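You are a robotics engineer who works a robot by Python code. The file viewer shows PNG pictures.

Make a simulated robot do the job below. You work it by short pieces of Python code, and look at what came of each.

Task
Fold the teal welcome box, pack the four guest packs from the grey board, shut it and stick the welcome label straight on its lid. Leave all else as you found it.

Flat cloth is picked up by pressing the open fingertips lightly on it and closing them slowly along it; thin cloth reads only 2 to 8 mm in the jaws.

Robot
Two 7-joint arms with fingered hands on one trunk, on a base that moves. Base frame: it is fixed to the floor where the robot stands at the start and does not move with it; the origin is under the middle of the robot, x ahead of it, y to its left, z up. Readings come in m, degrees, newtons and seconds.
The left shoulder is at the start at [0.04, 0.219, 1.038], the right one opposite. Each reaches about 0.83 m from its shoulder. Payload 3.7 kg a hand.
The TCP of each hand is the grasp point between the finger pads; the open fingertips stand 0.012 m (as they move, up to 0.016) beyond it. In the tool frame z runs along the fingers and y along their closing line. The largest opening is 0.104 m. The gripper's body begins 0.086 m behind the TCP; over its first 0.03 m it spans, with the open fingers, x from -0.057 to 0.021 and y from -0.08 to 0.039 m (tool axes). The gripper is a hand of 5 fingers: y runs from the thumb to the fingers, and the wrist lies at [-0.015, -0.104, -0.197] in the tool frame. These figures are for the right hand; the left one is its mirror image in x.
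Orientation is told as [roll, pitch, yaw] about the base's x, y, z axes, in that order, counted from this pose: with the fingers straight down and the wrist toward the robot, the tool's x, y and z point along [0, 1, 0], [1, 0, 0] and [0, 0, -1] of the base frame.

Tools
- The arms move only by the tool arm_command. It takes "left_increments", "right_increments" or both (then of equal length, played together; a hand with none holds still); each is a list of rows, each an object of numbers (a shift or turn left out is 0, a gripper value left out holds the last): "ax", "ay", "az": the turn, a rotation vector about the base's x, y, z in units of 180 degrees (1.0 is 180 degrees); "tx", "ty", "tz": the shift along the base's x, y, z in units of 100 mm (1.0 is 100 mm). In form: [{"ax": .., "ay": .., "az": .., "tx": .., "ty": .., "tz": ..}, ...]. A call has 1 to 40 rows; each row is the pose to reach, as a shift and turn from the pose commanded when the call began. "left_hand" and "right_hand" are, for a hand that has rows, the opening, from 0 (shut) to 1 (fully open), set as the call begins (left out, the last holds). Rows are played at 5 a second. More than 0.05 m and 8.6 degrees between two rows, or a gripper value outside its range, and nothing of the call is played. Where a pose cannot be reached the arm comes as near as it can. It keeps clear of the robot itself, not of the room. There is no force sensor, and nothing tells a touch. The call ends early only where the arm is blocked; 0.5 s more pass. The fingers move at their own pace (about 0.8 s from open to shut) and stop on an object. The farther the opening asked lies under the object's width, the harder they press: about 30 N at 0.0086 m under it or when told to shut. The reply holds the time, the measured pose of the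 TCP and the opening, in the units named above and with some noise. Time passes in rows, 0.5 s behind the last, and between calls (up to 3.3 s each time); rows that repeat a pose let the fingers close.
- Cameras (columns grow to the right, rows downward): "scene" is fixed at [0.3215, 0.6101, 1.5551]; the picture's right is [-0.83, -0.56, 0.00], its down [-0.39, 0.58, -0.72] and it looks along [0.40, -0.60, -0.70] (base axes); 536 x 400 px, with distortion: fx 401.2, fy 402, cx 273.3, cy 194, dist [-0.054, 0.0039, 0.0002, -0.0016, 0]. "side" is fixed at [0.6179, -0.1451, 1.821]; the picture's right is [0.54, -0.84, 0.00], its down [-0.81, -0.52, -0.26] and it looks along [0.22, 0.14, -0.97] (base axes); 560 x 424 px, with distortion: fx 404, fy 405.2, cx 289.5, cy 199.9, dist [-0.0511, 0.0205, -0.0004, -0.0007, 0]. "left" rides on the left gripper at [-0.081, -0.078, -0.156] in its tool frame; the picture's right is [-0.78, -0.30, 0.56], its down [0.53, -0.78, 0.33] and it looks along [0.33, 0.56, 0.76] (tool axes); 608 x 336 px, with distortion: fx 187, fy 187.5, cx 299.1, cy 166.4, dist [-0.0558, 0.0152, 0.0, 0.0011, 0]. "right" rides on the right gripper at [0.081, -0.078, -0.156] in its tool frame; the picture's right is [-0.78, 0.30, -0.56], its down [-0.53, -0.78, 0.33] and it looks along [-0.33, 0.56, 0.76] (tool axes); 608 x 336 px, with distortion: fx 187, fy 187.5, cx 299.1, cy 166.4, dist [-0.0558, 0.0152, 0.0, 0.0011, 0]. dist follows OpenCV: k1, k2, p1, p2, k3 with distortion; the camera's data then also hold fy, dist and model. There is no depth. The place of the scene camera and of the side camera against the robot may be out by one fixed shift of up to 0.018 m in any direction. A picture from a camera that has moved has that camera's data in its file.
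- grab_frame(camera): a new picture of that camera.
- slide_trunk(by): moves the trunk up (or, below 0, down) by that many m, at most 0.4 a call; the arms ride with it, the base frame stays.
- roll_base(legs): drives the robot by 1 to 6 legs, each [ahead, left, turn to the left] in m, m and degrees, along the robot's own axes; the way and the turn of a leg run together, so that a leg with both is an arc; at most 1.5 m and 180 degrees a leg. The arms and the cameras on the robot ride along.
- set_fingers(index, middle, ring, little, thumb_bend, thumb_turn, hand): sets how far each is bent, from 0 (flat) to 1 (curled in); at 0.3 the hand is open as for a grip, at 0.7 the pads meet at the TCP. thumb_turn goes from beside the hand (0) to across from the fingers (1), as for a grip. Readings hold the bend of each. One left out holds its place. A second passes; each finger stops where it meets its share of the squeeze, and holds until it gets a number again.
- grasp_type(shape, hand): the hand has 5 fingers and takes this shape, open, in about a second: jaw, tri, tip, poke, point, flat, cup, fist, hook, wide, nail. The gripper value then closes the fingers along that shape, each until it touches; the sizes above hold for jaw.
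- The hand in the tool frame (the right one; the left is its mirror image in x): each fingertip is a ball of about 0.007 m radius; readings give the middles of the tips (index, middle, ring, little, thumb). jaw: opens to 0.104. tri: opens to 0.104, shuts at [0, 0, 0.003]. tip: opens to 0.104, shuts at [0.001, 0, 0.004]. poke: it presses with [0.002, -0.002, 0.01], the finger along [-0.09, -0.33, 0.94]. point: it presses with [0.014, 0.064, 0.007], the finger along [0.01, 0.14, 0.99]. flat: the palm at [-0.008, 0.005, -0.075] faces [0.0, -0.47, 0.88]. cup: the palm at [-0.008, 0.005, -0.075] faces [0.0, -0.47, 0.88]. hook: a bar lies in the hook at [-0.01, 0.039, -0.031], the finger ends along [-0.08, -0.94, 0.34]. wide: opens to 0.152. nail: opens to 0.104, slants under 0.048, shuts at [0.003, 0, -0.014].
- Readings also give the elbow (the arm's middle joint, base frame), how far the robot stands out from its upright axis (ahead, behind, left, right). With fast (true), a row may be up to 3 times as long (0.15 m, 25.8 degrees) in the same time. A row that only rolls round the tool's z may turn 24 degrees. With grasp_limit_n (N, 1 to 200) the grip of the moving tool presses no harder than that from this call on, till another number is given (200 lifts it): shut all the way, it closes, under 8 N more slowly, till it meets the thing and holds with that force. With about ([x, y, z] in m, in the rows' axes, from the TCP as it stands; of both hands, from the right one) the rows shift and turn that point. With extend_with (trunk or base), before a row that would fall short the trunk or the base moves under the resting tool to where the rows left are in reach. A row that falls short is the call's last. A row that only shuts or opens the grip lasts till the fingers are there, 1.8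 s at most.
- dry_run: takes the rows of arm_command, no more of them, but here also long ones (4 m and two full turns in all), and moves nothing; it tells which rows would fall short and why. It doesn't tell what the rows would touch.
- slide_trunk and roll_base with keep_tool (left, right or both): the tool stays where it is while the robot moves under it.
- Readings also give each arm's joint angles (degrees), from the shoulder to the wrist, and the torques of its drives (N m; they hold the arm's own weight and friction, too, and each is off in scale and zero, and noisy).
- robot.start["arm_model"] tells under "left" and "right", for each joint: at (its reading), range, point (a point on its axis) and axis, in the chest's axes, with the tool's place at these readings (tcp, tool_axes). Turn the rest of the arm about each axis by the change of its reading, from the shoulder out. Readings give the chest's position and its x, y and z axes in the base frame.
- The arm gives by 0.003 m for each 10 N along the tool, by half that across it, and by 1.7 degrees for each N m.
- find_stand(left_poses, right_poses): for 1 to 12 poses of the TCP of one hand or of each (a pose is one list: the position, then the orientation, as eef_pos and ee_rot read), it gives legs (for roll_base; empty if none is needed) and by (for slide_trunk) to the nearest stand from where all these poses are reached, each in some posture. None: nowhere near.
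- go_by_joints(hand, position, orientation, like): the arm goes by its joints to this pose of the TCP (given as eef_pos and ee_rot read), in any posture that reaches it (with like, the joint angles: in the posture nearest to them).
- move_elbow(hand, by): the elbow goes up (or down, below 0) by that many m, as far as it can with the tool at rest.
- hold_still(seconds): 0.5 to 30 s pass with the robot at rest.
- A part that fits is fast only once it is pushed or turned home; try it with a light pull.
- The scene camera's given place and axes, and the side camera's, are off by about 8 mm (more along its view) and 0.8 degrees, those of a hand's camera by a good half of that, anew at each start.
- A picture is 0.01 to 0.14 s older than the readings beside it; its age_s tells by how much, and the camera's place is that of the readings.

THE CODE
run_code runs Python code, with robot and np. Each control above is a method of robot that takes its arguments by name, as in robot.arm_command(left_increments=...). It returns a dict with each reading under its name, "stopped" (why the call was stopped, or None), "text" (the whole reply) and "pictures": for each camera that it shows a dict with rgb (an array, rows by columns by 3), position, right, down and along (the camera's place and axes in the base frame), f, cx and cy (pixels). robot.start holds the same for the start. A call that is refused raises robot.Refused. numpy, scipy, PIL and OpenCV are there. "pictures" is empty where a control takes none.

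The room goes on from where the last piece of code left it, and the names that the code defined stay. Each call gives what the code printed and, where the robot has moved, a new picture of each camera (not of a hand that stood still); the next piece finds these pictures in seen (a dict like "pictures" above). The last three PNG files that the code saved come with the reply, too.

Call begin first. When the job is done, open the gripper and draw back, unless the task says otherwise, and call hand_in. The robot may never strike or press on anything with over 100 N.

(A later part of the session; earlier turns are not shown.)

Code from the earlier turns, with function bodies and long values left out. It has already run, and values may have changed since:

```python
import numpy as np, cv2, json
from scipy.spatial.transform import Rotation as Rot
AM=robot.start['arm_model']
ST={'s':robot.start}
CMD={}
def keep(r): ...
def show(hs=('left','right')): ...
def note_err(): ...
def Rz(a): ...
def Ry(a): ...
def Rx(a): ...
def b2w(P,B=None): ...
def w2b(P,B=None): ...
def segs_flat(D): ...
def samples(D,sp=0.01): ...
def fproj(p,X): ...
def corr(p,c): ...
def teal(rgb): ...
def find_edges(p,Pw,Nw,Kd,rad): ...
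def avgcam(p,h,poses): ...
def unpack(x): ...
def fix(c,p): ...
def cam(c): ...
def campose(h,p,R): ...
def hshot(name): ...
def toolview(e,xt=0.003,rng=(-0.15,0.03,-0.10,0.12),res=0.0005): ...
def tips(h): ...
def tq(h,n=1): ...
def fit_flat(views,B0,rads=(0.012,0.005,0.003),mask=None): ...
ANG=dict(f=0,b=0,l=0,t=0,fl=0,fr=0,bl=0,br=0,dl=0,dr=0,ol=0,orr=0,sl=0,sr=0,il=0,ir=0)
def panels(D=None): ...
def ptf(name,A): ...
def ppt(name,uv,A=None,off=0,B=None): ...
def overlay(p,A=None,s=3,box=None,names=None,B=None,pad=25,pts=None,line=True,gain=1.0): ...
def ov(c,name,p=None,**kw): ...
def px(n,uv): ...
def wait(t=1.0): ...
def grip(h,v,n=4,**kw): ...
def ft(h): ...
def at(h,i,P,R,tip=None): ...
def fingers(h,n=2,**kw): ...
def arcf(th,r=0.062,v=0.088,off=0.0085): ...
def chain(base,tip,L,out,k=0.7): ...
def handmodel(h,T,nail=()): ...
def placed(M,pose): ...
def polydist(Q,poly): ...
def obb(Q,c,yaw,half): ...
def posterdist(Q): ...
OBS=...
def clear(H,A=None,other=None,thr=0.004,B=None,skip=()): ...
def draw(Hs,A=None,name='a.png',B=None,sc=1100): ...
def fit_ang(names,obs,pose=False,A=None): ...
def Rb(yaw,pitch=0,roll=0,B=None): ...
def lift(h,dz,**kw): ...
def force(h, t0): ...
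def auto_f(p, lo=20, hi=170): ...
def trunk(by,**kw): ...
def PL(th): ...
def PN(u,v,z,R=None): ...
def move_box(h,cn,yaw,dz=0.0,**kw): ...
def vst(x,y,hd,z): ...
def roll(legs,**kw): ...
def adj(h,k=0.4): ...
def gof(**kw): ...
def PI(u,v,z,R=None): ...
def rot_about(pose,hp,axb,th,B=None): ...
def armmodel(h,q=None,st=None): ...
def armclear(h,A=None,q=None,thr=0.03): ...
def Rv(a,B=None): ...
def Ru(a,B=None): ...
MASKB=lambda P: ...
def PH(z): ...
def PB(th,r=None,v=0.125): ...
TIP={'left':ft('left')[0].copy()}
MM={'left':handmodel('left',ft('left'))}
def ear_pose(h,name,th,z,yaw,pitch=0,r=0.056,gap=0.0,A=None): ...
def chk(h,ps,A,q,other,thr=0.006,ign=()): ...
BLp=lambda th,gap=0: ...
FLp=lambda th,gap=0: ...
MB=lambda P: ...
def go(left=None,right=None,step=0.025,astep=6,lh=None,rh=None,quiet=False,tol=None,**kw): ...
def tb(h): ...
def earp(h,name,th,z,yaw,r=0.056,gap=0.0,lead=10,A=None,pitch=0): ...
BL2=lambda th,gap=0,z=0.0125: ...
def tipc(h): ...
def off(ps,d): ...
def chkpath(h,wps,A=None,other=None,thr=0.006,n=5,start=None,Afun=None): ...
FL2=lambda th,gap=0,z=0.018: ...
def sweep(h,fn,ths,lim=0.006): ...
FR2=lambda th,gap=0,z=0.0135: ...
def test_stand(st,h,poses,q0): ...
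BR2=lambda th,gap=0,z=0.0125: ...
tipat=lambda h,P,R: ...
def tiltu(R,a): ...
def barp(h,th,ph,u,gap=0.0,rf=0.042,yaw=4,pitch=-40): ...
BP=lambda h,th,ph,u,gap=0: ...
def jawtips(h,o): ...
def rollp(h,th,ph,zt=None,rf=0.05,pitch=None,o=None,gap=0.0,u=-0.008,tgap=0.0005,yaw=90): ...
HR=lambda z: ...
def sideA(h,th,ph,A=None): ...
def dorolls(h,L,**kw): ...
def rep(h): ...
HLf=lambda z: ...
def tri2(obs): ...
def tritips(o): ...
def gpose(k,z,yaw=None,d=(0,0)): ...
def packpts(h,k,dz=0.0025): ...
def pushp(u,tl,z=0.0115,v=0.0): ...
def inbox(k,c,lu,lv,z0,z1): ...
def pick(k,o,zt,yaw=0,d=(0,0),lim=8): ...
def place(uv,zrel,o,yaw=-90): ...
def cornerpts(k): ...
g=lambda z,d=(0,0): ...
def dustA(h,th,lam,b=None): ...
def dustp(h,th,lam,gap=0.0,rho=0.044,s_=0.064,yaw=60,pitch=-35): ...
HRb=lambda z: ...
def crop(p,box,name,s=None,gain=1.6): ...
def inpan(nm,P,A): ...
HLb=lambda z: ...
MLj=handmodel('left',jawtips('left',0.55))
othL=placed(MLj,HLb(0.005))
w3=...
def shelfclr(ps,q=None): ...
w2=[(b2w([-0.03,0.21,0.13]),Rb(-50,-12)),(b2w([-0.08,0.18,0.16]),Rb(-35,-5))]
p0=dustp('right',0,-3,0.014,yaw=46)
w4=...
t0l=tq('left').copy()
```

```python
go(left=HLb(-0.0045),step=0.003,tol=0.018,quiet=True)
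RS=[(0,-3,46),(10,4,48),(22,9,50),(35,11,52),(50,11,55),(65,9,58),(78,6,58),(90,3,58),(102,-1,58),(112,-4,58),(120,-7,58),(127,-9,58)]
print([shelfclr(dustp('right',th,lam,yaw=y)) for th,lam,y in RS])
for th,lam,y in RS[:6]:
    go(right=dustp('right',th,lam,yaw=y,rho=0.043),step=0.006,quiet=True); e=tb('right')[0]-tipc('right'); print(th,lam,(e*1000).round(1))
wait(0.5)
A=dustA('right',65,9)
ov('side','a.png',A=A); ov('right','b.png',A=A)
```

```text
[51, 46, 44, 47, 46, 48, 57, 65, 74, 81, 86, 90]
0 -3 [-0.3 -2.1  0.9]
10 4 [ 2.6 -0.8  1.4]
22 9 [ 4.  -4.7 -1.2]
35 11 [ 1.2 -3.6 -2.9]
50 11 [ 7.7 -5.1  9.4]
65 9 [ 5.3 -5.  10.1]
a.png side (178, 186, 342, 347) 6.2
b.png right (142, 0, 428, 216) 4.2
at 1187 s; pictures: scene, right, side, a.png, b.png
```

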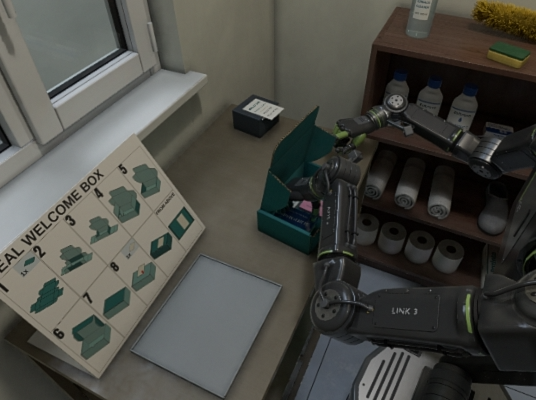

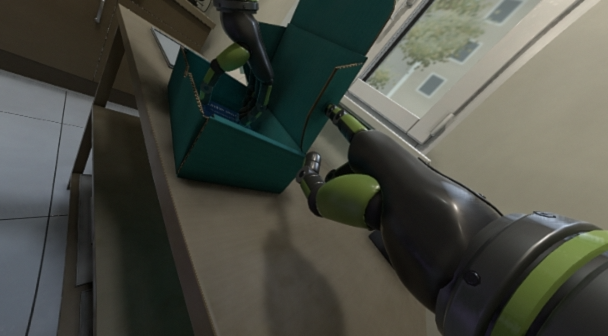

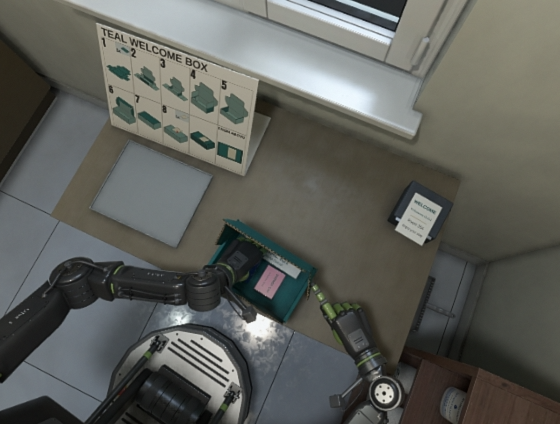

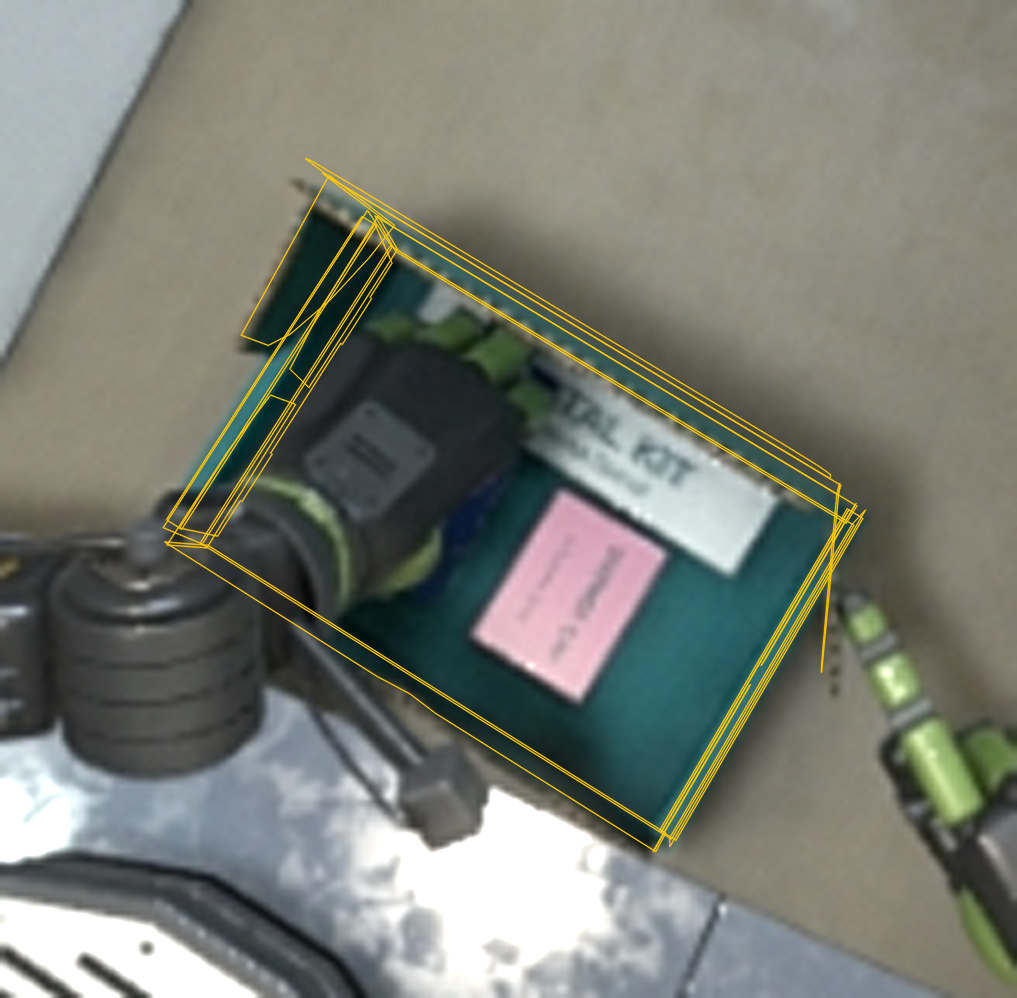

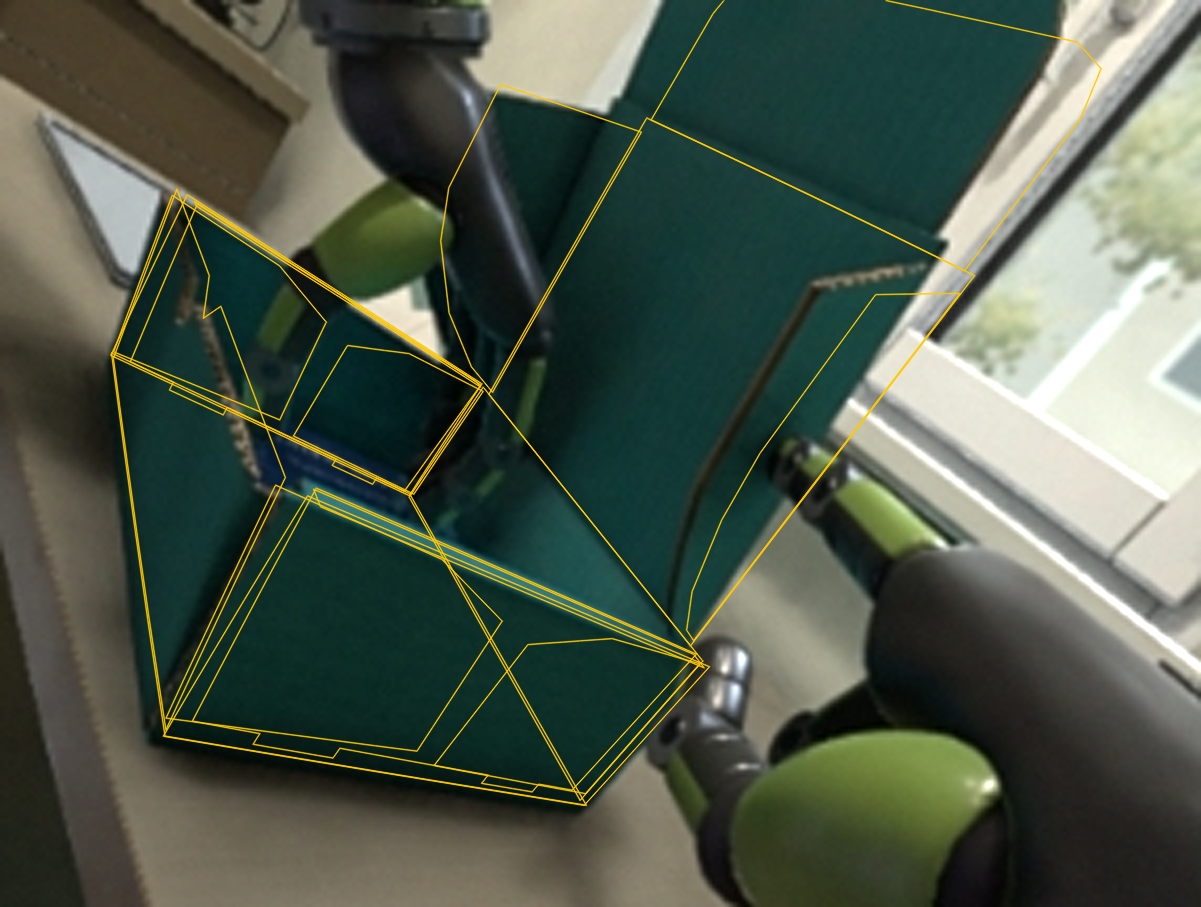

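```python
for th,lam in [(78,9),(90,5),(102,0),(112,-4),(120,-7),(127,-9)]:
    go(right=dustp('right',th,lam,yaw=58,rho=0.045),step=0.005,quiet=True); e=tb('right')[0]-tipc('right'); print(th,lam,(e*1000).round(1))
wait(0.5)
A=dustA('right',125,-7)
ov('side','a.png',A=A); ov('right','b.png',A=A); ov('left','c.png',A=A)
```

```text
78 9 [-4.1  2.3  3.7]
90 5 [-1.2 -1.5  3.2]
102 0 [-1.3 -1.6  8.2]
112 -4 [-0.1 -2.4  3.9]
120 -7 [ 6.8 -5.5 11.6]
127 -9 [ 2.  -3.2 -3.9]
a.png side (178, 160, 351, 347) 5.3
b.png right (127, 2, 457, 245) 3.6
c.png left (0, 0, 600, 336) 2.0
at 1194 s; pictures: scene, right, side, a.png, b.png, c.png
```

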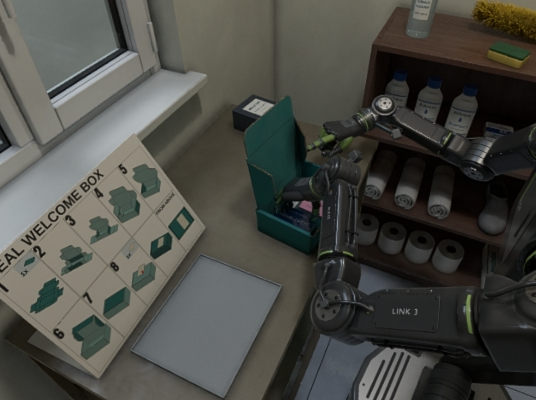

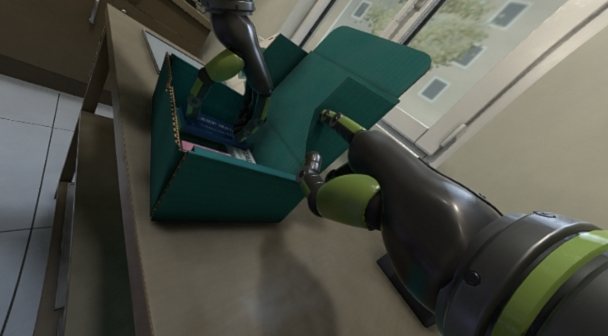

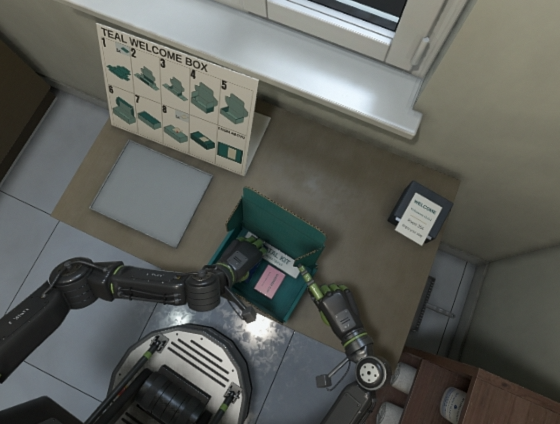

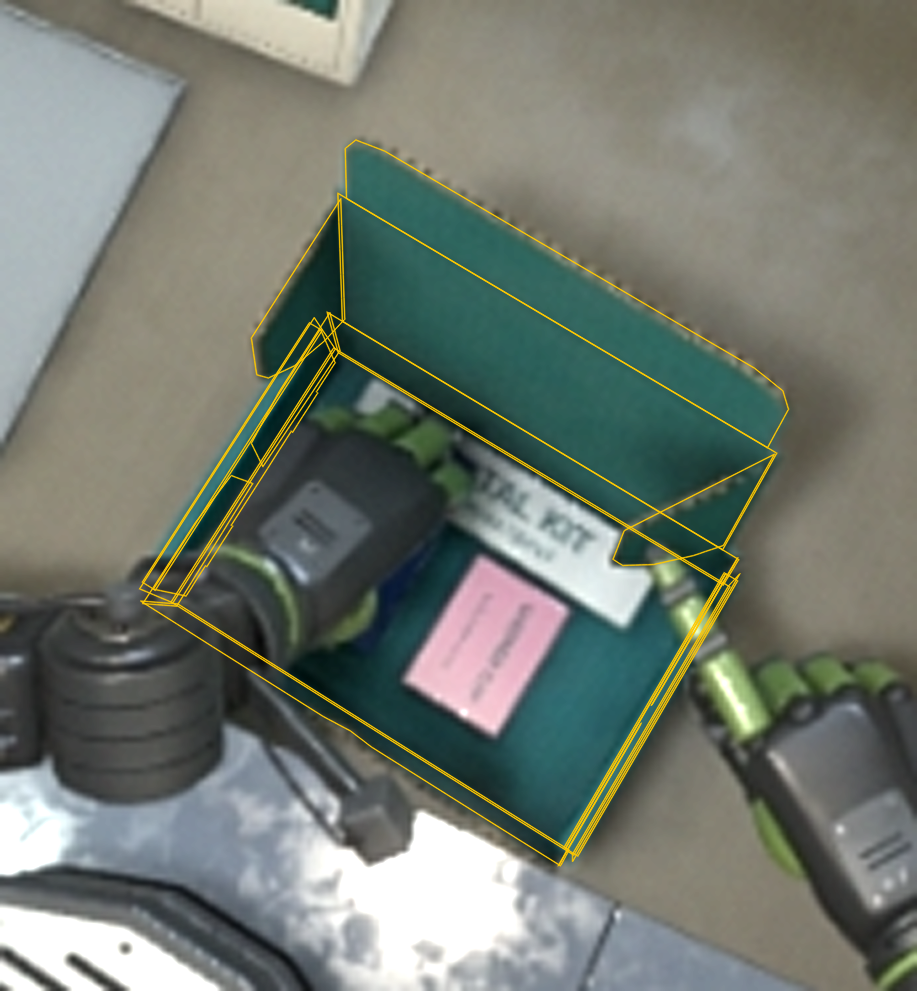

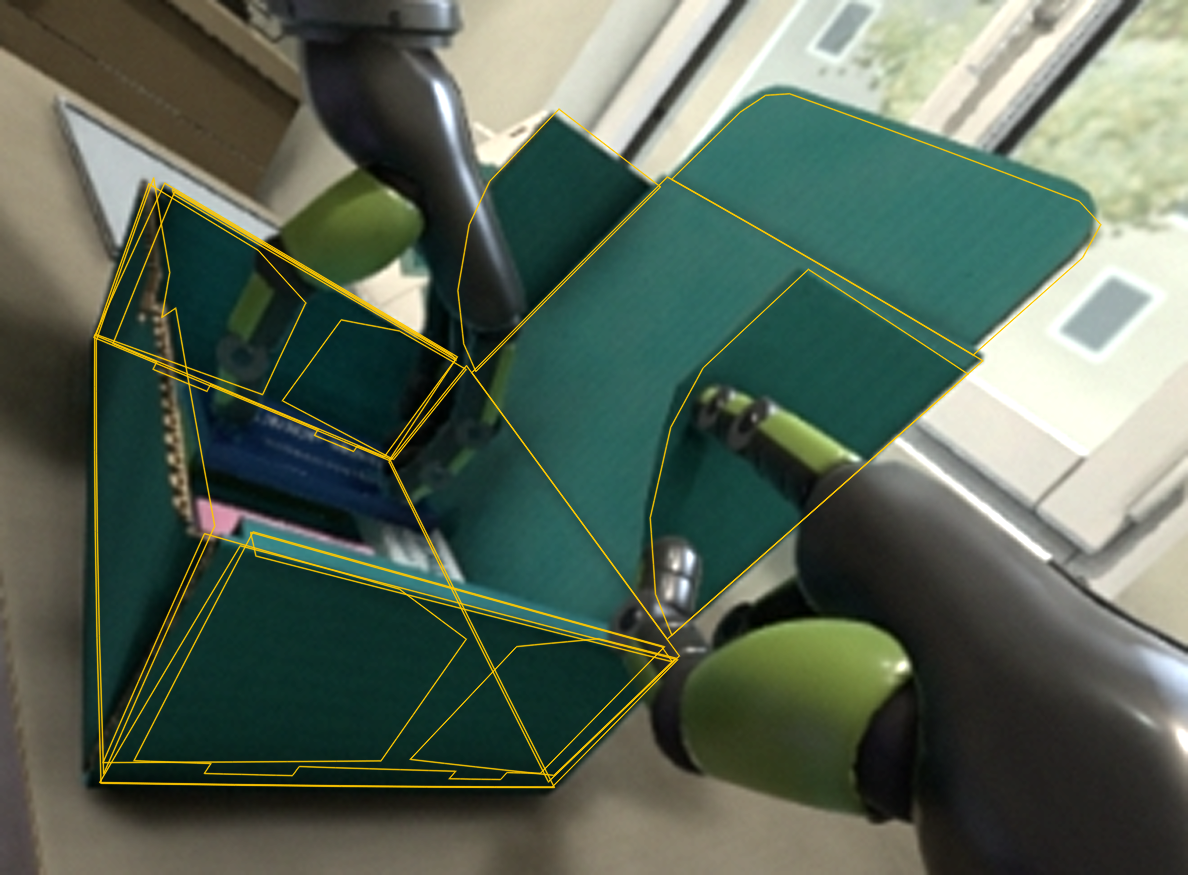

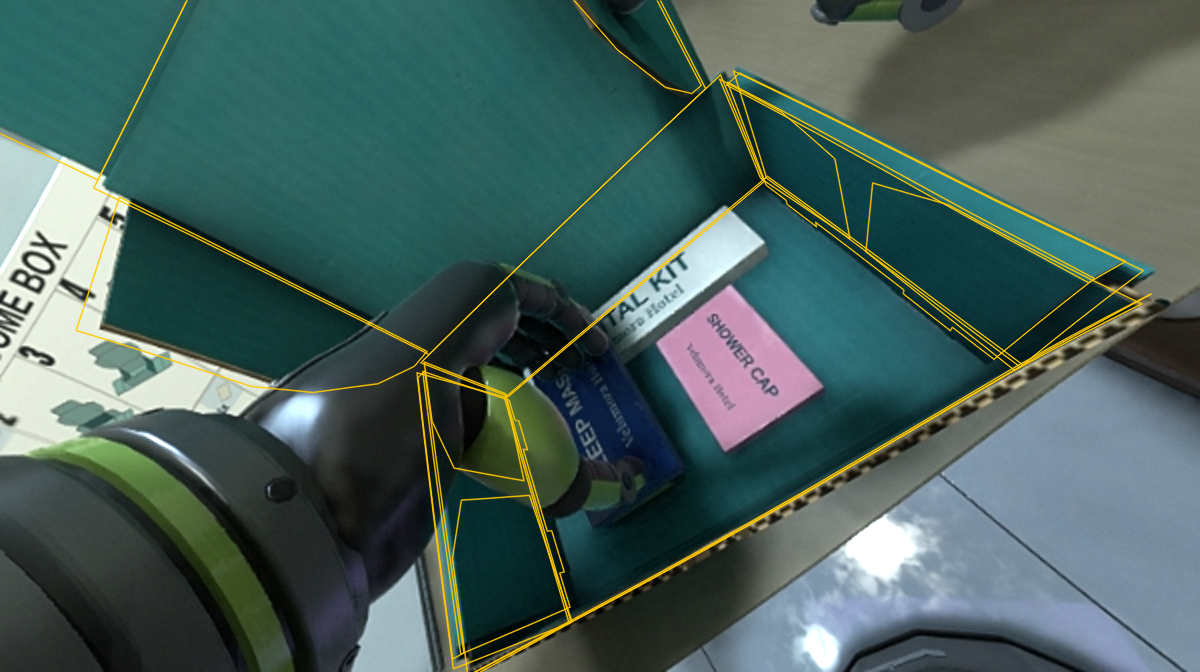

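```python
go(right=[dustp('right',110,-4,yaw=58),dustp('right',95,-3,yaw=56),dustp('right',80,-3,0.012,yaw=52),dustp('right',75,-3,0.03,yaw=46)],step=0.008,quiet=True)
wait(1.0)
A=dict(ANG,dr=88,l=-3)
ov('side','a.png',A=A); ov('right','b.png',A=A); ov('left','c.png',A=A)
```

```text
a.png side (178, 166, 347, 347) 5.5
b.png right (84, 0, 409, 204) 3.7
c.png left (0, 0, 600, 336) 2.0
at 1198 s; pictures: scene, right, side, a.png, b.png, c.png
```

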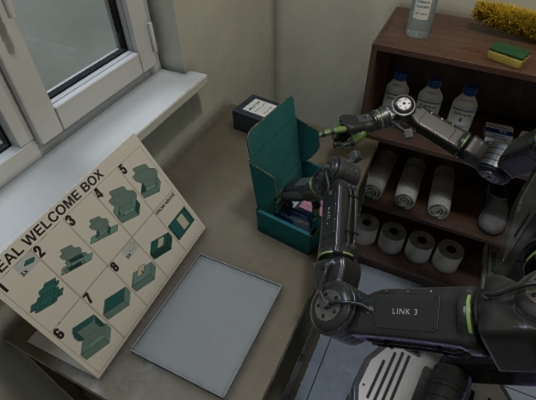

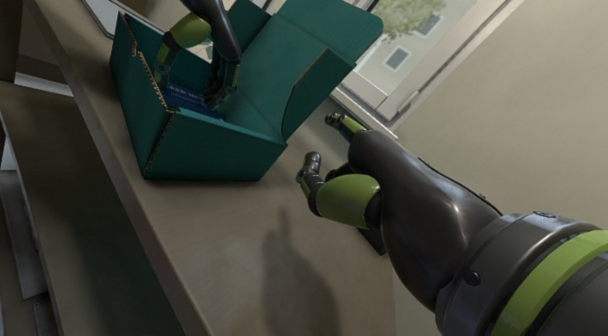

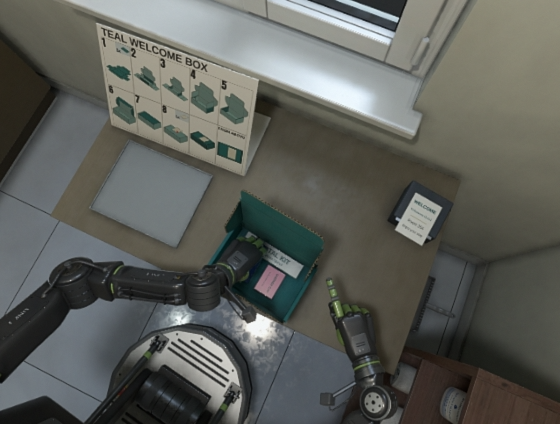

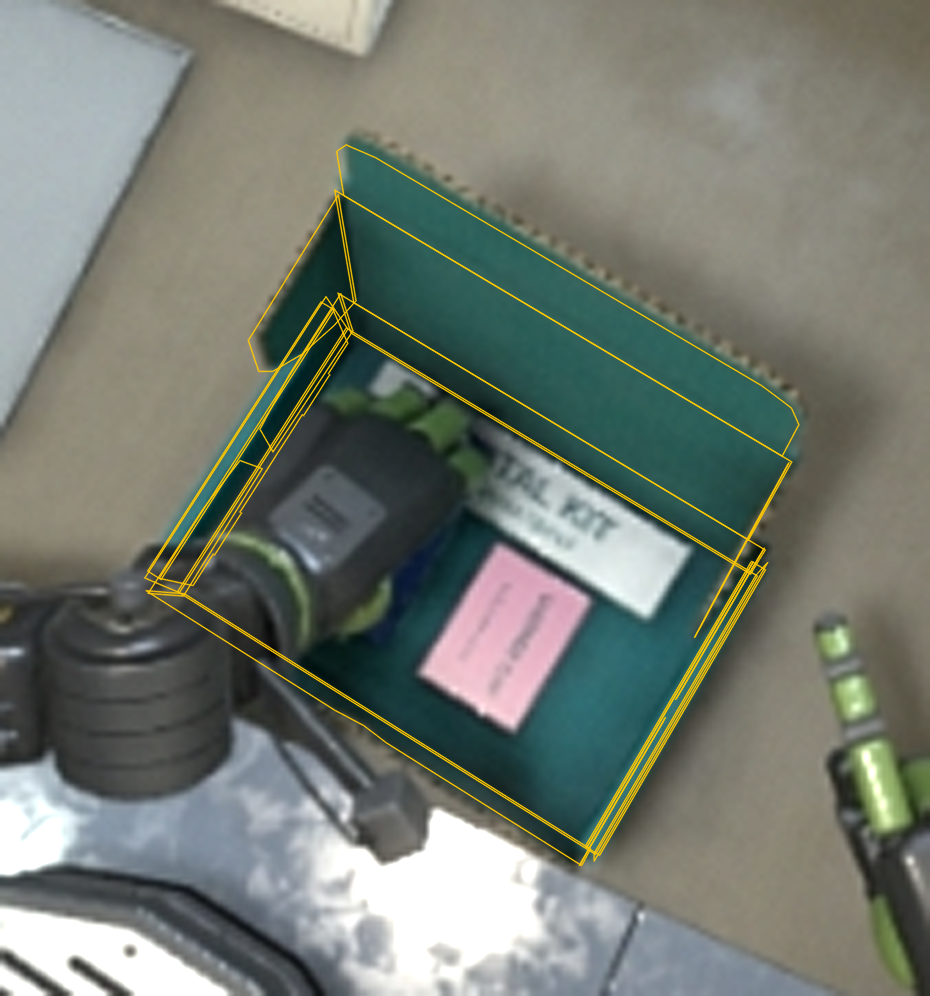

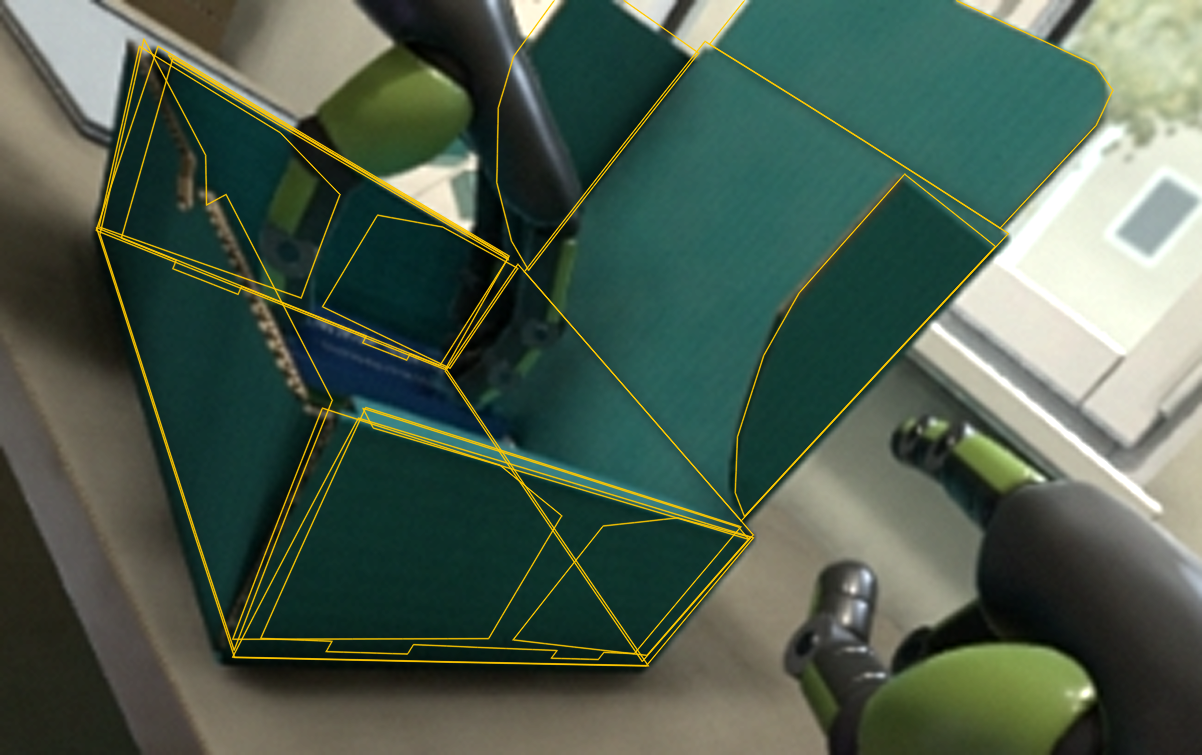

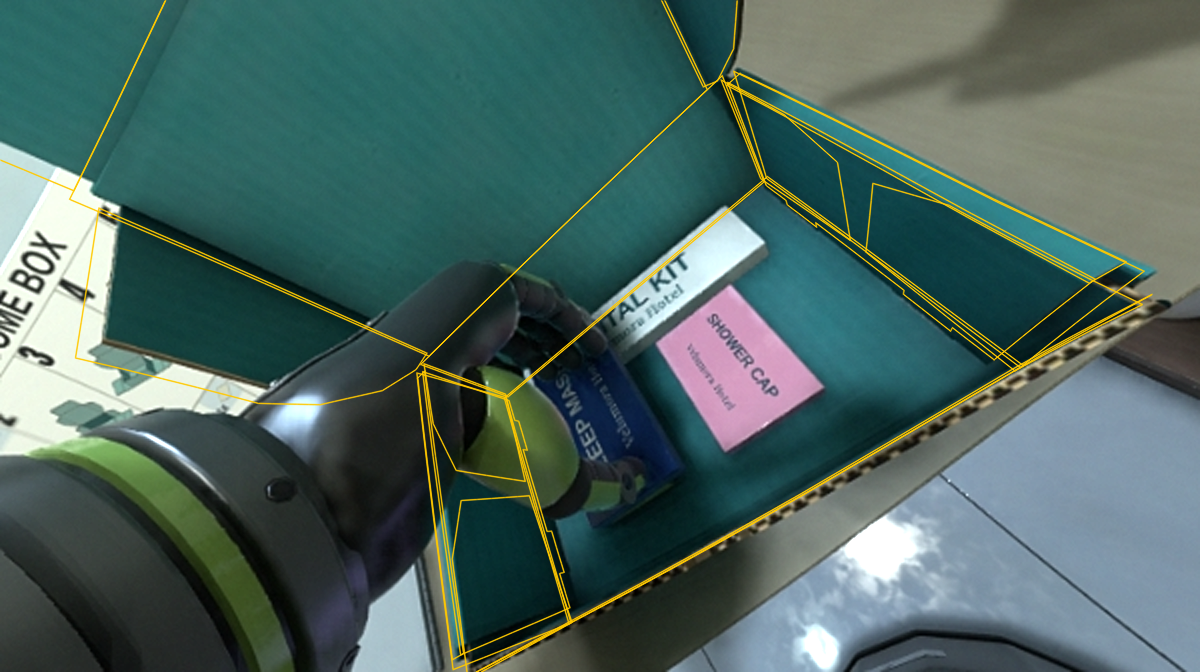

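```python
ANG.update(dr=87.5,l=-4.5)
w5=[(b2w([-0.02,-0.22,0.13]),Rb(40,-30)),(b2w([-0.03,-0.21,0.20]),Rb(35,-30))]
chkpath('right',w5,other=othL,thr=0.04)
go(right=w5,step=0.02,quiet=True)
keep(robot.grasp_type(shape='tip',hand='right')); TIPS={}
for o in (1.0,0.4,0.2,0.0):
    grip('right',o); TIPS[o]=ft('right').copy(); print(o,ST['s']['right_opening'],TIPS[o].round(4).tolist())
grip('right',0.4)
print(tritips(0.0))
```

```text
0 [11, 42, 6, 101, 84, -59, -40] {} ik 0.0 0.095
1 [14, 46, 8, 112, 77, -61, -21] {} ik 0.0 0.078
1.0 0.1019 [[0.0004, 0.056, 0.003], [-0.0087, -0.0036, -0.0471], [-0.0248, -0.0064, -0.0551], [-0.0362, -0.0081, -0.0613], [0.0004, -0.0587, 0.0017]]
0.4 0.0417 [[0.0001, 0.0277, 0.0043], [-0.0087, -0.0036, -0.0471], [-0.0248, -0.0064, -0.0551], [-0.0368, -0.0077, -0.0618], [-0.0004, -0.0285, 0.003]]
0.2 0.0186 [[0.0008, 0.0171, 0.0035], [-0.0087, -0.0036, -0.0471], [-0.0248, -0.0064, -0.0551], [-0.0361, -0.0077, -0.062], [0.0002, -0.0183, 0.0026]]
0.0 0.0001 [[0.0017, 0.0011, 0.0035], [-0.0085, -0.0034, -0.0528], [-0.0258, -0.0076, -0.0608], [-0.036, -0.0082, -0.0656], [-0.005, -0.0031, 0.0003]]
[[-0.0076  0.007   0.0035]
 [ 0.0089  0.007   0.0042]
 [ 0.0242 -0.0068 -0.0552]
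 [ 0.0358 -0.0076 -0.0612]
 [-0.0002 -0.007   0.0031]]
at 1210 s; pictures: scene, right, side
```

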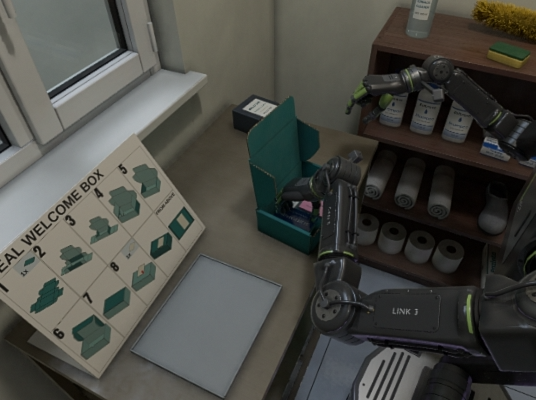

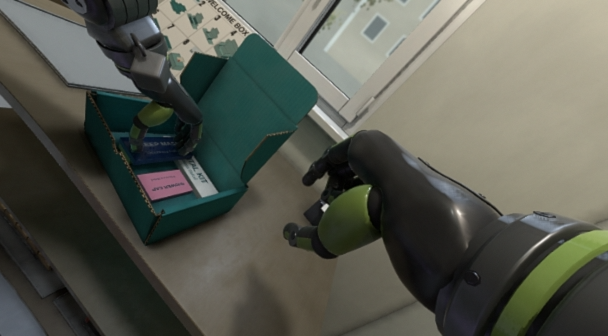

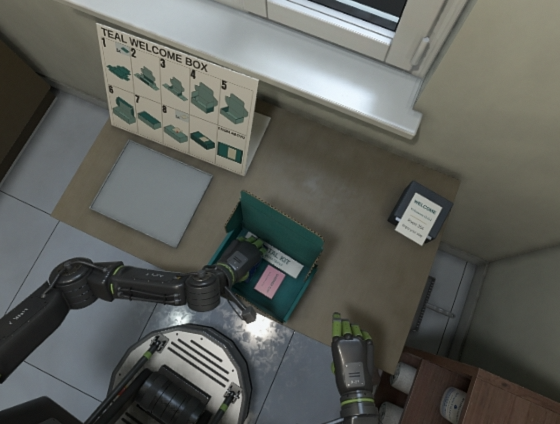

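```python
keep(robot.grasp_type(shape='tri',hand='right')); grip('right',0.35); TRO=ft('right').copy(); print(TRO.round(4).tolist())
MRo=handmodel('right',TRO); Tc=TRO.copy(); Tc[[0,1],1]=0.008; Tc[4,1]=-0.008; MRc=handmodel('right',Tc)
Ry=lambda a:Rot.from_rotvec([0,np.radians(a),0]).as_matrix()
def tuckA(th,ell,b=None):
    b=float(np.clip(86+(ell+8.5)*0.4,85,90)) if b is None else b
    return dict(ANG,b=b,l=ell+90-b,t=th)
def tuckp(th,ell,dl,roll,r=0.052,v=-0.045,back=0.0):
    A=tuckA(th,ell); R=Rb(0,-(ell+th+dl))@Ry(roll); P=ppt('t',[(0.2878+r,v)],A,-0.001)[0]
    return (P-R@np.array([0,0,0.0035+back]),R)
TSEQ=[(0,-8.5,10),(10,2,15),(25,0,15),(40,-4,10),(60,-8,5),(80,-12,0),(97,-15,-6)]
MM['right']=MRc
for roll,v in ((0,-0.06),(20,-0.05),(35,-0.045)):
    q=np.array(ST['s']['right_joint angles'])
    for th,ell,dl in TSEQ:
        ps=tuckp(th,ell,dl,roll,v=v); q,c,e=chk('right',ps,tuckA(th,ell),q,othL,thr=0.01,ign=('idxT:t','midT:t','thT:t')); print(roll,th,w2b(ps[0]).round(3),q.round(),c,e,shelfclr(ps))
```

```text
[[0.0082, 0.0257, 0.0045], [-0.0094, 0.0251, 0.0043], [-0.0246, -0.0068, -0.0561], [-0.036, -0.0077, -0.0624], [0.0, -0.0265, 0.0031]]
0 0 [ 0.107 -0.06   0.267] [ 68.  11. -30.  78.  24. -99.  26.] {'idx2:t': 8.4} (np.float64(0.0), np.float64(0.218)) 353
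0 10 [ 0.056 -0.06   0.268] [ 49.  20. -31. 113.   9. -89.  35.] {'idx2:t': 7.4} (np.float64(0.0), np.float64(0.182)) 343
0 25 [ 0.05  -0.06   0.264] [ 40.  23. -32. 120.  -3. -77.  39.] {'idx2:t': 7.4} (np.float64(0.0), np.float64(0.172)) 343
0 40 [ 0.053 -0.06   0.258] [ 36.  24. -33. 120. -10. -69.  43.] {'idx2:t': 8.4, 'HAND cam:wrist': 17.5} (np.float64(0.0), np.float64(0.171)) 341
0 60 [ 0.054 -0.06   0.246] [ 27.  24. -33. 119. -27. -54.  51.] {'idx2:t': 9.3, 'HAND cam:wrist': -22.6} (np.float64(0.0), np.float64(0.177)) 341
0 80 [ 0.058 -0.06   0.231] [ 19.  21. -31. 113. -51. -39.  67.] {'HAND cam:wrist': -38.3, 'HAND fore:cam': 12.2} (np.float64(0.0), np.float64(0.198)) 340
0 97 [ 0.062 -0.06   0.217] [ 18.  21. -34. 106. -77. -36.  92.] {'th2:t': 8.8, 'HAND cuff:cam': -21.7, 'HAND fore:cam': 12.8} (np.float64(0.0), np.float64(0.196)) 339
20 0 [ 0.107 -0.051  0.267] [ 63.  15. -22.  80.  37. -92.  31.] {'idx2:t': 8.0, 'rng2:t': 8.2} (np.float64(0.0), np.float64(0.2)) 293
20 10 [ 0.056 -0.051  0.268] [ 42.  21. -18. 113.  26. -77.  33.] {'idx2:t': 6.9, 'rng1:t': 9.6, 'rng2:t': 7.9} (np.float64(0.0), np.float64(0.179)) 287
20 25 [ 0.05  -0.051  0.264] [ 32.  21. -17. 118.  18. -61.  32.] {'idx2:t': 6.9, 'rng1:t': 9.6, 'rng2:t': 7.9} (np.float64(0.0), np.float64(0.181)) 283
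20 40 [ 0.053 -0.051  0.258] [ 27.  21. -17. 118.  14. -52.  31.] {'idx2:t': 8.0, 'rng2:t': 8.2} (np.float64(0.0), np.float64(0.186)) 282
20 60 [ 0.054 -0.051  0.246] [ 19.  19. -16. 116.   7. -33.  28.] {'idx2:t': 9.1, 'rng2:t': 8.4, 'HAND cam:wrist': 22.3} (np.float64(0.0), np.float64(0.201)) 282
20 80 [ 0.058 -0.051  0.231] [ 14.  16. -15. 110.   2. -13.  25.] {'rng2:t': 8.8, 'HAND cam:wrist': 9.5} (np.float64(0.0), np.float64(0.221)) 281
20 97 [ 0.062 -0.051  0.217] [ 12.  13. -14. 103.  -0.   3.  22.] {'rng2:t': 9.5, 'th2:t': 8.9, 'HAND cam:cam': 4.9} (np.float64(0.0), np.float64(0.237)) 280
35 0 [ 0.107 -0.047  0.266] [ 59.  17. -17.  80.  47. -84.  34.] {'idx2:t': 7.9, 'lit2:t': 8.5, 'rng1:t': 6.9, 'rng2:t': -0.1, 'rngT:t': 8.9} (np.float64(0.0), np.float64(0.189)) 246
35 10 [ 0.056 -0.047  0.267] [ 37.  20. -11. 109.  40. -67.  29.] {'idx2:t': 6.9, 'lit2:t': 8.4, 'rng1:t': 6.0, 'rng2:t': -0.5, 'rngT:t': 9.6} (np.float64(0.0), np.float64(0.181)) 243
35 25 [ 0.05  -0.047  0.263] [ 28.  21.  -9. 113.  39. -52.  22.] {'idx2:t': 6.9, 'lit2:t': 8.4, 'rng1:t': 6.0, 'rng2:t': -0.5, 'rngT:t': 9.6} (np.float64(0.0), np.float64(0.186)) 242
35 40 [ 0.053 -0.047  0.258] [ 25.  21. -10. 112.  40. -42.  17.] {'idx2:t': 7.9, 'lit2:t': 8.5, 'rng1:t': 6.9, 'rng2:t': -0.1, 'rngT:t': 8.9} (np.float64(0.0), np.float64(0.187)) 242
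35 60 [ 0.055 -0.047  0.246] [ 20.  25. -14. 110.  43. -23.   9.] {'idx2:t': 9.0, 'lit2:t': 8.7, 'rng1:t': 7.8, 'rng2:t': 0.5, 'rngT:t': 8.3} (np.float64(0.0), np.float64(0.173)) 242
35 80 [ 0.058 -0.047  0.231] [ 21.  32. -25. 103.  42.   2.   9.] {'lit2:t': 8.7, 'rng1:t': 8.8, 'rng2:t': 0.6, 'rngT:t': 7.7, 'th2:t': 9.9, 'HAND cam:cam': 16.3} (np.float64(0.0), np.float64(0.14)) 240
35 97 [ 0.062 -0.047  0.217] [ 23.  34. -33.  96.  38.  18.  12.] {'lit2:t': 8.9, 'rng1:t': 9.9, 'rng2:t': 1.0, 'rngT:t': 7.3, 'th2:t': 8.6, 'HAND cam:cam': 10.0} (np.float64(0.0), np.float64(0.133)) 239
at 1213 s; pictures: scene, right, side
```

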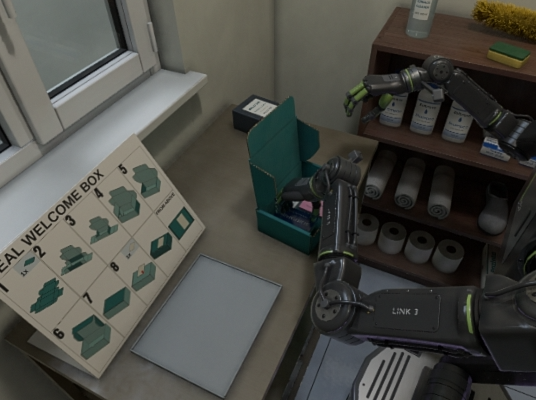

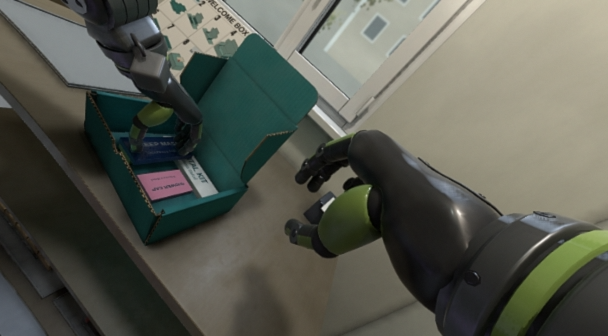

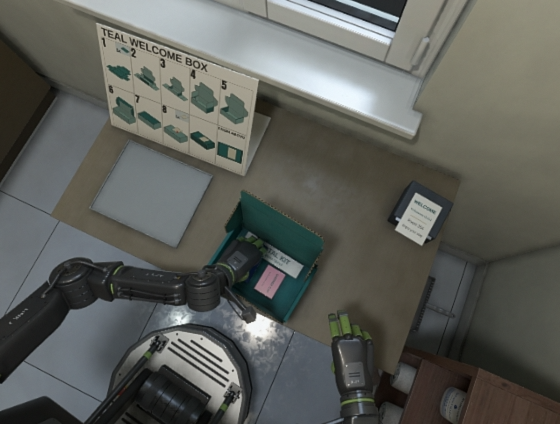

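```python
MLc=handmodel('left',jawtips('left',0.08)); MLo=handmodel('left',jawtips('left',0.35))
def wallp(u=-0.047,z=0.054,pitch=-8,ry=0,back=0.0):
    R=Rb(-90,pitch)@Ry(ry); return (b2w([u,0.1105,z])-R@np.array([0,0,0.0035+back]),R)
for ry in (0,15):
  for M in (MLc,MLo):
    MM['left']=M; ps=wallp(ry=ry); print(ry,w2b(ps[0]+ps[1]@[0.015,-0.104,-0.197]).round(3),chk('left',ps,tuckA(10,2),np.array(ST['s']['left_joint angles']),None,thr=0.01))
MM['left']=MLj
othW=placed(MLc,wallp(ry=15))
for roll,v in ((0,-0.02),(0,-0.05),(-8,-0.03)):
    q=np.array(ST['s']['right_joint angles'])
    for th,ell,dl in TSEQ:
        ps=tuckp(th,ell,dl,roll,v=v); q,c,e=chk('right',ps,tuckA(th,ell),q,othW,thr=0.006,ign=('idxT:t','midT:t','thT:t')); print(roll,th,w2b(ps[0]).round(3),q.round(),c,e,shelfclr(ps))
print(AM['right']['range'])
```

```text
0 [-0.032  0.241  0.238] (array([ 41.9943,  19.3631, -36.7975,  84.795 ,  75.2053, -81.1608, -51.8106]), {'idxT:fl': 3.9, 'midT:fl': 4.2, 'rngT:fl': 3.5, 'thT:fl': 3.2, 'lit1:dl': -2.4, 'palm:dl': -3.5, 'idxT:ol': 8.0, 'litT:ol': 9.5, 'midT:ol': 8.3, 'rngT:ol': 7.7, 'thT:ol': -0.9, 'idxT:sl': 9.8, 'litT:sl': 2.2, 'rngT:sl': 7.4, 'thT:sl': 9.3, 'idxT:il': 0.8, 'litT:il': 2.0, 'midT:il': 1.1, 'rngT:il': 0.4, 'thT:il': 6.3}, (np.float64(0.0), ''))
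0 [-0.032  0.241  0.238] (array([ 41.9943,  19.3631, -36.7975,  84.795 ,  75.2053, -81.1608, -51.8106]), {'lit1:dl': -2.4, 'palm:dl': -3.5}, (np.float64(0.0), ''))
15 [-0.084  0.241  0.235] (array([ 41.4273,  29.6006, -47.5895,  98.4417,  71.0398, -62.9648, -48.5596]), {'idxT:fl': 4.1, 'midT:fl': 3.8, 'rngT:fl': 2.9, 'thT:fl': 3.2, 'idxT:ol': 8.2, 'midT:ol': 8.0, 'rngT:ol': 6.9, 'thT:ol': -0.9, 'litT:sl': 5.4, 'midT:sl': 8.1, 'rngT:sl': 1.7, 'thT:sl': 9.8, 'idxT:il': 1.0, 'litT:il': 5.4, 'midT:il': 0.7, 'rngT:il': -0.5, 'thT:il': 6.3}, (np.float64(0.0), ''))
15 [-0.084  0.241  0.235] (array([ 41.4273,  29.6006, -47.5895,  98.4417,  71.0398, -62.9648, -48.5596]), {}, (np.float64(0.0), ''))
0 0 [ 0.107 -0.02   0.267] [ 69.   7. -32.  76.  21. -99.  28.] {} (np.float64(0.0), np.float64(0.244)) 391
0 10 [ 0.056 -0.02   0.268] [ 51.  16. -35. 111.   5. -91.  38.] {} (np.float64(0.0), np.float64(0.205)) 383
0 25 [ 0.05  -0.02   0.264] [ 43.  19. -39. 118.  -7. -80.  43.] {} (np.float64(0.0), np.float64(0.192)) 382
0 40 [ 0.053 -0.02   0.258] [ 40.  21. -40. 118. -15. -73.  47.] {} (np.float64(0.0), np.float64(0.188)) 380
0 60 [ 0.054 -0.02   0.246] [ 32.  22. -43. 117. -32. -60.  56.] {} (np.float64(0.0), np.float64(0.185)) 381
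0 80 [ 0.058 -0.02   0.231] [ 27.  22. -44. 111. -54. -50.  73.] {} (np.float64(0.0), np.float64(0.188)) 380
0 97 [ 0.062 -0.02   0.217] [ 26.  23. -48. 104. -74. -48.  92.] {} (np.float64(0.0), np.float64(0.186)) 379
0 0 [ 0.107 -0.05   0.267] [ 69.  10. -30.  77.  23. -99.  26.] {} (np.float64(0.0), np.float64(0.225)) 363
0 10 [ 0.056 -0.05   0.268] [ 50.  19. -32. 113.   8. -90.  36.] {} (np.float64(0.0), np.float64(0.188)) 353
0 25 [ 0.05  -0.05   0.264] [ 41.  22. -34. 119.  -4. -78.  40.] {} (np.float64(0.0), np.float64(0.177)) 353
0 40 [ 0.053 -0.05   0.258] [ 37.  23. -35. 120. -11. -70.  44.] {} (np.float64(0.0), np.float64(0.175)) 351
0 60 [ 0.054 -0.05   0.246] [ 28.  24. -36. 118. -28. -56.  53.] {} (np.float64(0.0), np.float64(0.178)) 351
0 80 [ 0.058 -0.05   0.231] [ 21.  22. -35. 113. -52. -42.  69.] {} (np.float64(0.0), np.float64(0.193)) 350
0 97 [ 0.062 -0.05   0.217] [ 20.  22. -38. 105. -76. -40.  92.] {} (np.float64(0.0), np.float64(0.191)) 349
-8 0 [ 0.107 -0.03   0.267] [  71.    6.  -35.   74.   17. -101.   25.] {} (np.float64(0.0), np.float64(0.249)) 395
-8 10 [ 0.056 -0.03   0.268] [ 54.  15. -40. 110.   1. -96.  37.] {} (np.float64(0.0), np.float64(0.206)) 386
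-8 25 [ 0.05  -0.03   0.264] [ 47.  19. -44. 116. -12. -86.  43.] {} (np.float64(0.0), np.float64(0.19)) 385
-8 40 [ 0.053 -0.03   0.258] [ 44.  21. -46. 117. -20. -80.  48.] {} (np.float64(0.0), np.float64(0.185)) 385
-8 60 [ 0.054 -0.03   0.246] [ 38.  23. -50. 115. -36. -71.  59.] {} (np.float64(0.0), np.float64(0.177)) 385
-8 80 [ 0.058 -0.03   0.231] [ 34.  25. -54. 110. -55. -64.  75.] {} (np.float64(0.0), np.float64(0.173)) 385
-8 97 [ 0.062 -0.03   0.217] [ 33.  25. -58. 102. -70. -63.  89.] {'HAND cam:palm': 15.8} (np.float64(0.0), np.float64(0.174)) 385
[[-66.0, 170.0], [-23.0, 147.0], [-147.0, 147.0], [2.0, 144.0], [-164.0, 164.0], [-115.0, 115.0], [-172.0, 172.0]]
at 1213 s; pictures: none, as the robot has not moved
```

```python
go(left=[HLb(0.012)],step=0.004,tol=0.018,quiet=True)
w6=[HLb(0.05),(b2w([-0.04,0.03,0.125]),Rb(-6,-0.7)),(b2w([-0.09,0.07,0.14]),Rb(-40,-4))]
chkpath('left',w6,other=placed(MRo,CMD['right']),thr=0.012)
go(left=w6,step=0.02,quiet=True)
keep(robot.grasp_type(shape='tri',hand='left')); grip('left',0.3); TLO=ft('left').copy()
MLo=handmodel('left',TLO); Tc=TLO.copy(); Tc[[0,1],1]=0.0115; Tc[4,1]=-0.0115; MLc=handmodel('left',Tc); MM['left']=MLo
WP=lambda back:wallp(u=-0.044,ry=12,back=back)
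w7=[off(WP(0.07),[-0.02,0,0]),WP(0.04),WP(0.0)]
chkpath('left',w7,other=placed(MRo,CMD['right']),thr=0.012); show(['left'])
ov('side','a.png')
```

```text
0 [54, 6, -62, 90, 19, -89, 57] {'mid1:b': 10.9, 'mid2:b': 10.7, 'mid1:l': 9.0, 'mid2:l': 9.0, 'idxT:blue': 9.2, 'midT:blue': 8.6, 'thT:blue': 9.1} ik 0.0 
1 [55, 6, -61, 100, 20, -100, 60] {} ik 0.0 
2 [52, 24, -56, 118, 40, -84, 33] {} ik 0.0 
0 [54, 39, -56, 108, 81, -62, -36] {} ik 0.0 
1 [53, 35, -58, 100, 81, -60, -42] {} ik 0.0 
2 [51, 33, -59, 95, 80, -57, -47] {'idxT:sl': 9.9, 'midT:sl': 9.8, 'idxT:il': 9.7, 'midT:il': 9.6, 'thT:ol': 11.2} ik 0.0 
left [0.5664 0.0342 0.9047] [  0.  -4. -38.] err mm [-0.2 -0.   0.3] deg [ 0.  0. -0.] open 0.0309 
   q [55.9, 25.7, -60.0, 118.4, 42.2, -82.0, 36.1] elbow [0.4089, 0.3798, 0.9801] 
a.png side (178, 164, 348, 347) 5.5
at 1221 s; pictures: scene, left, side, a.png
```

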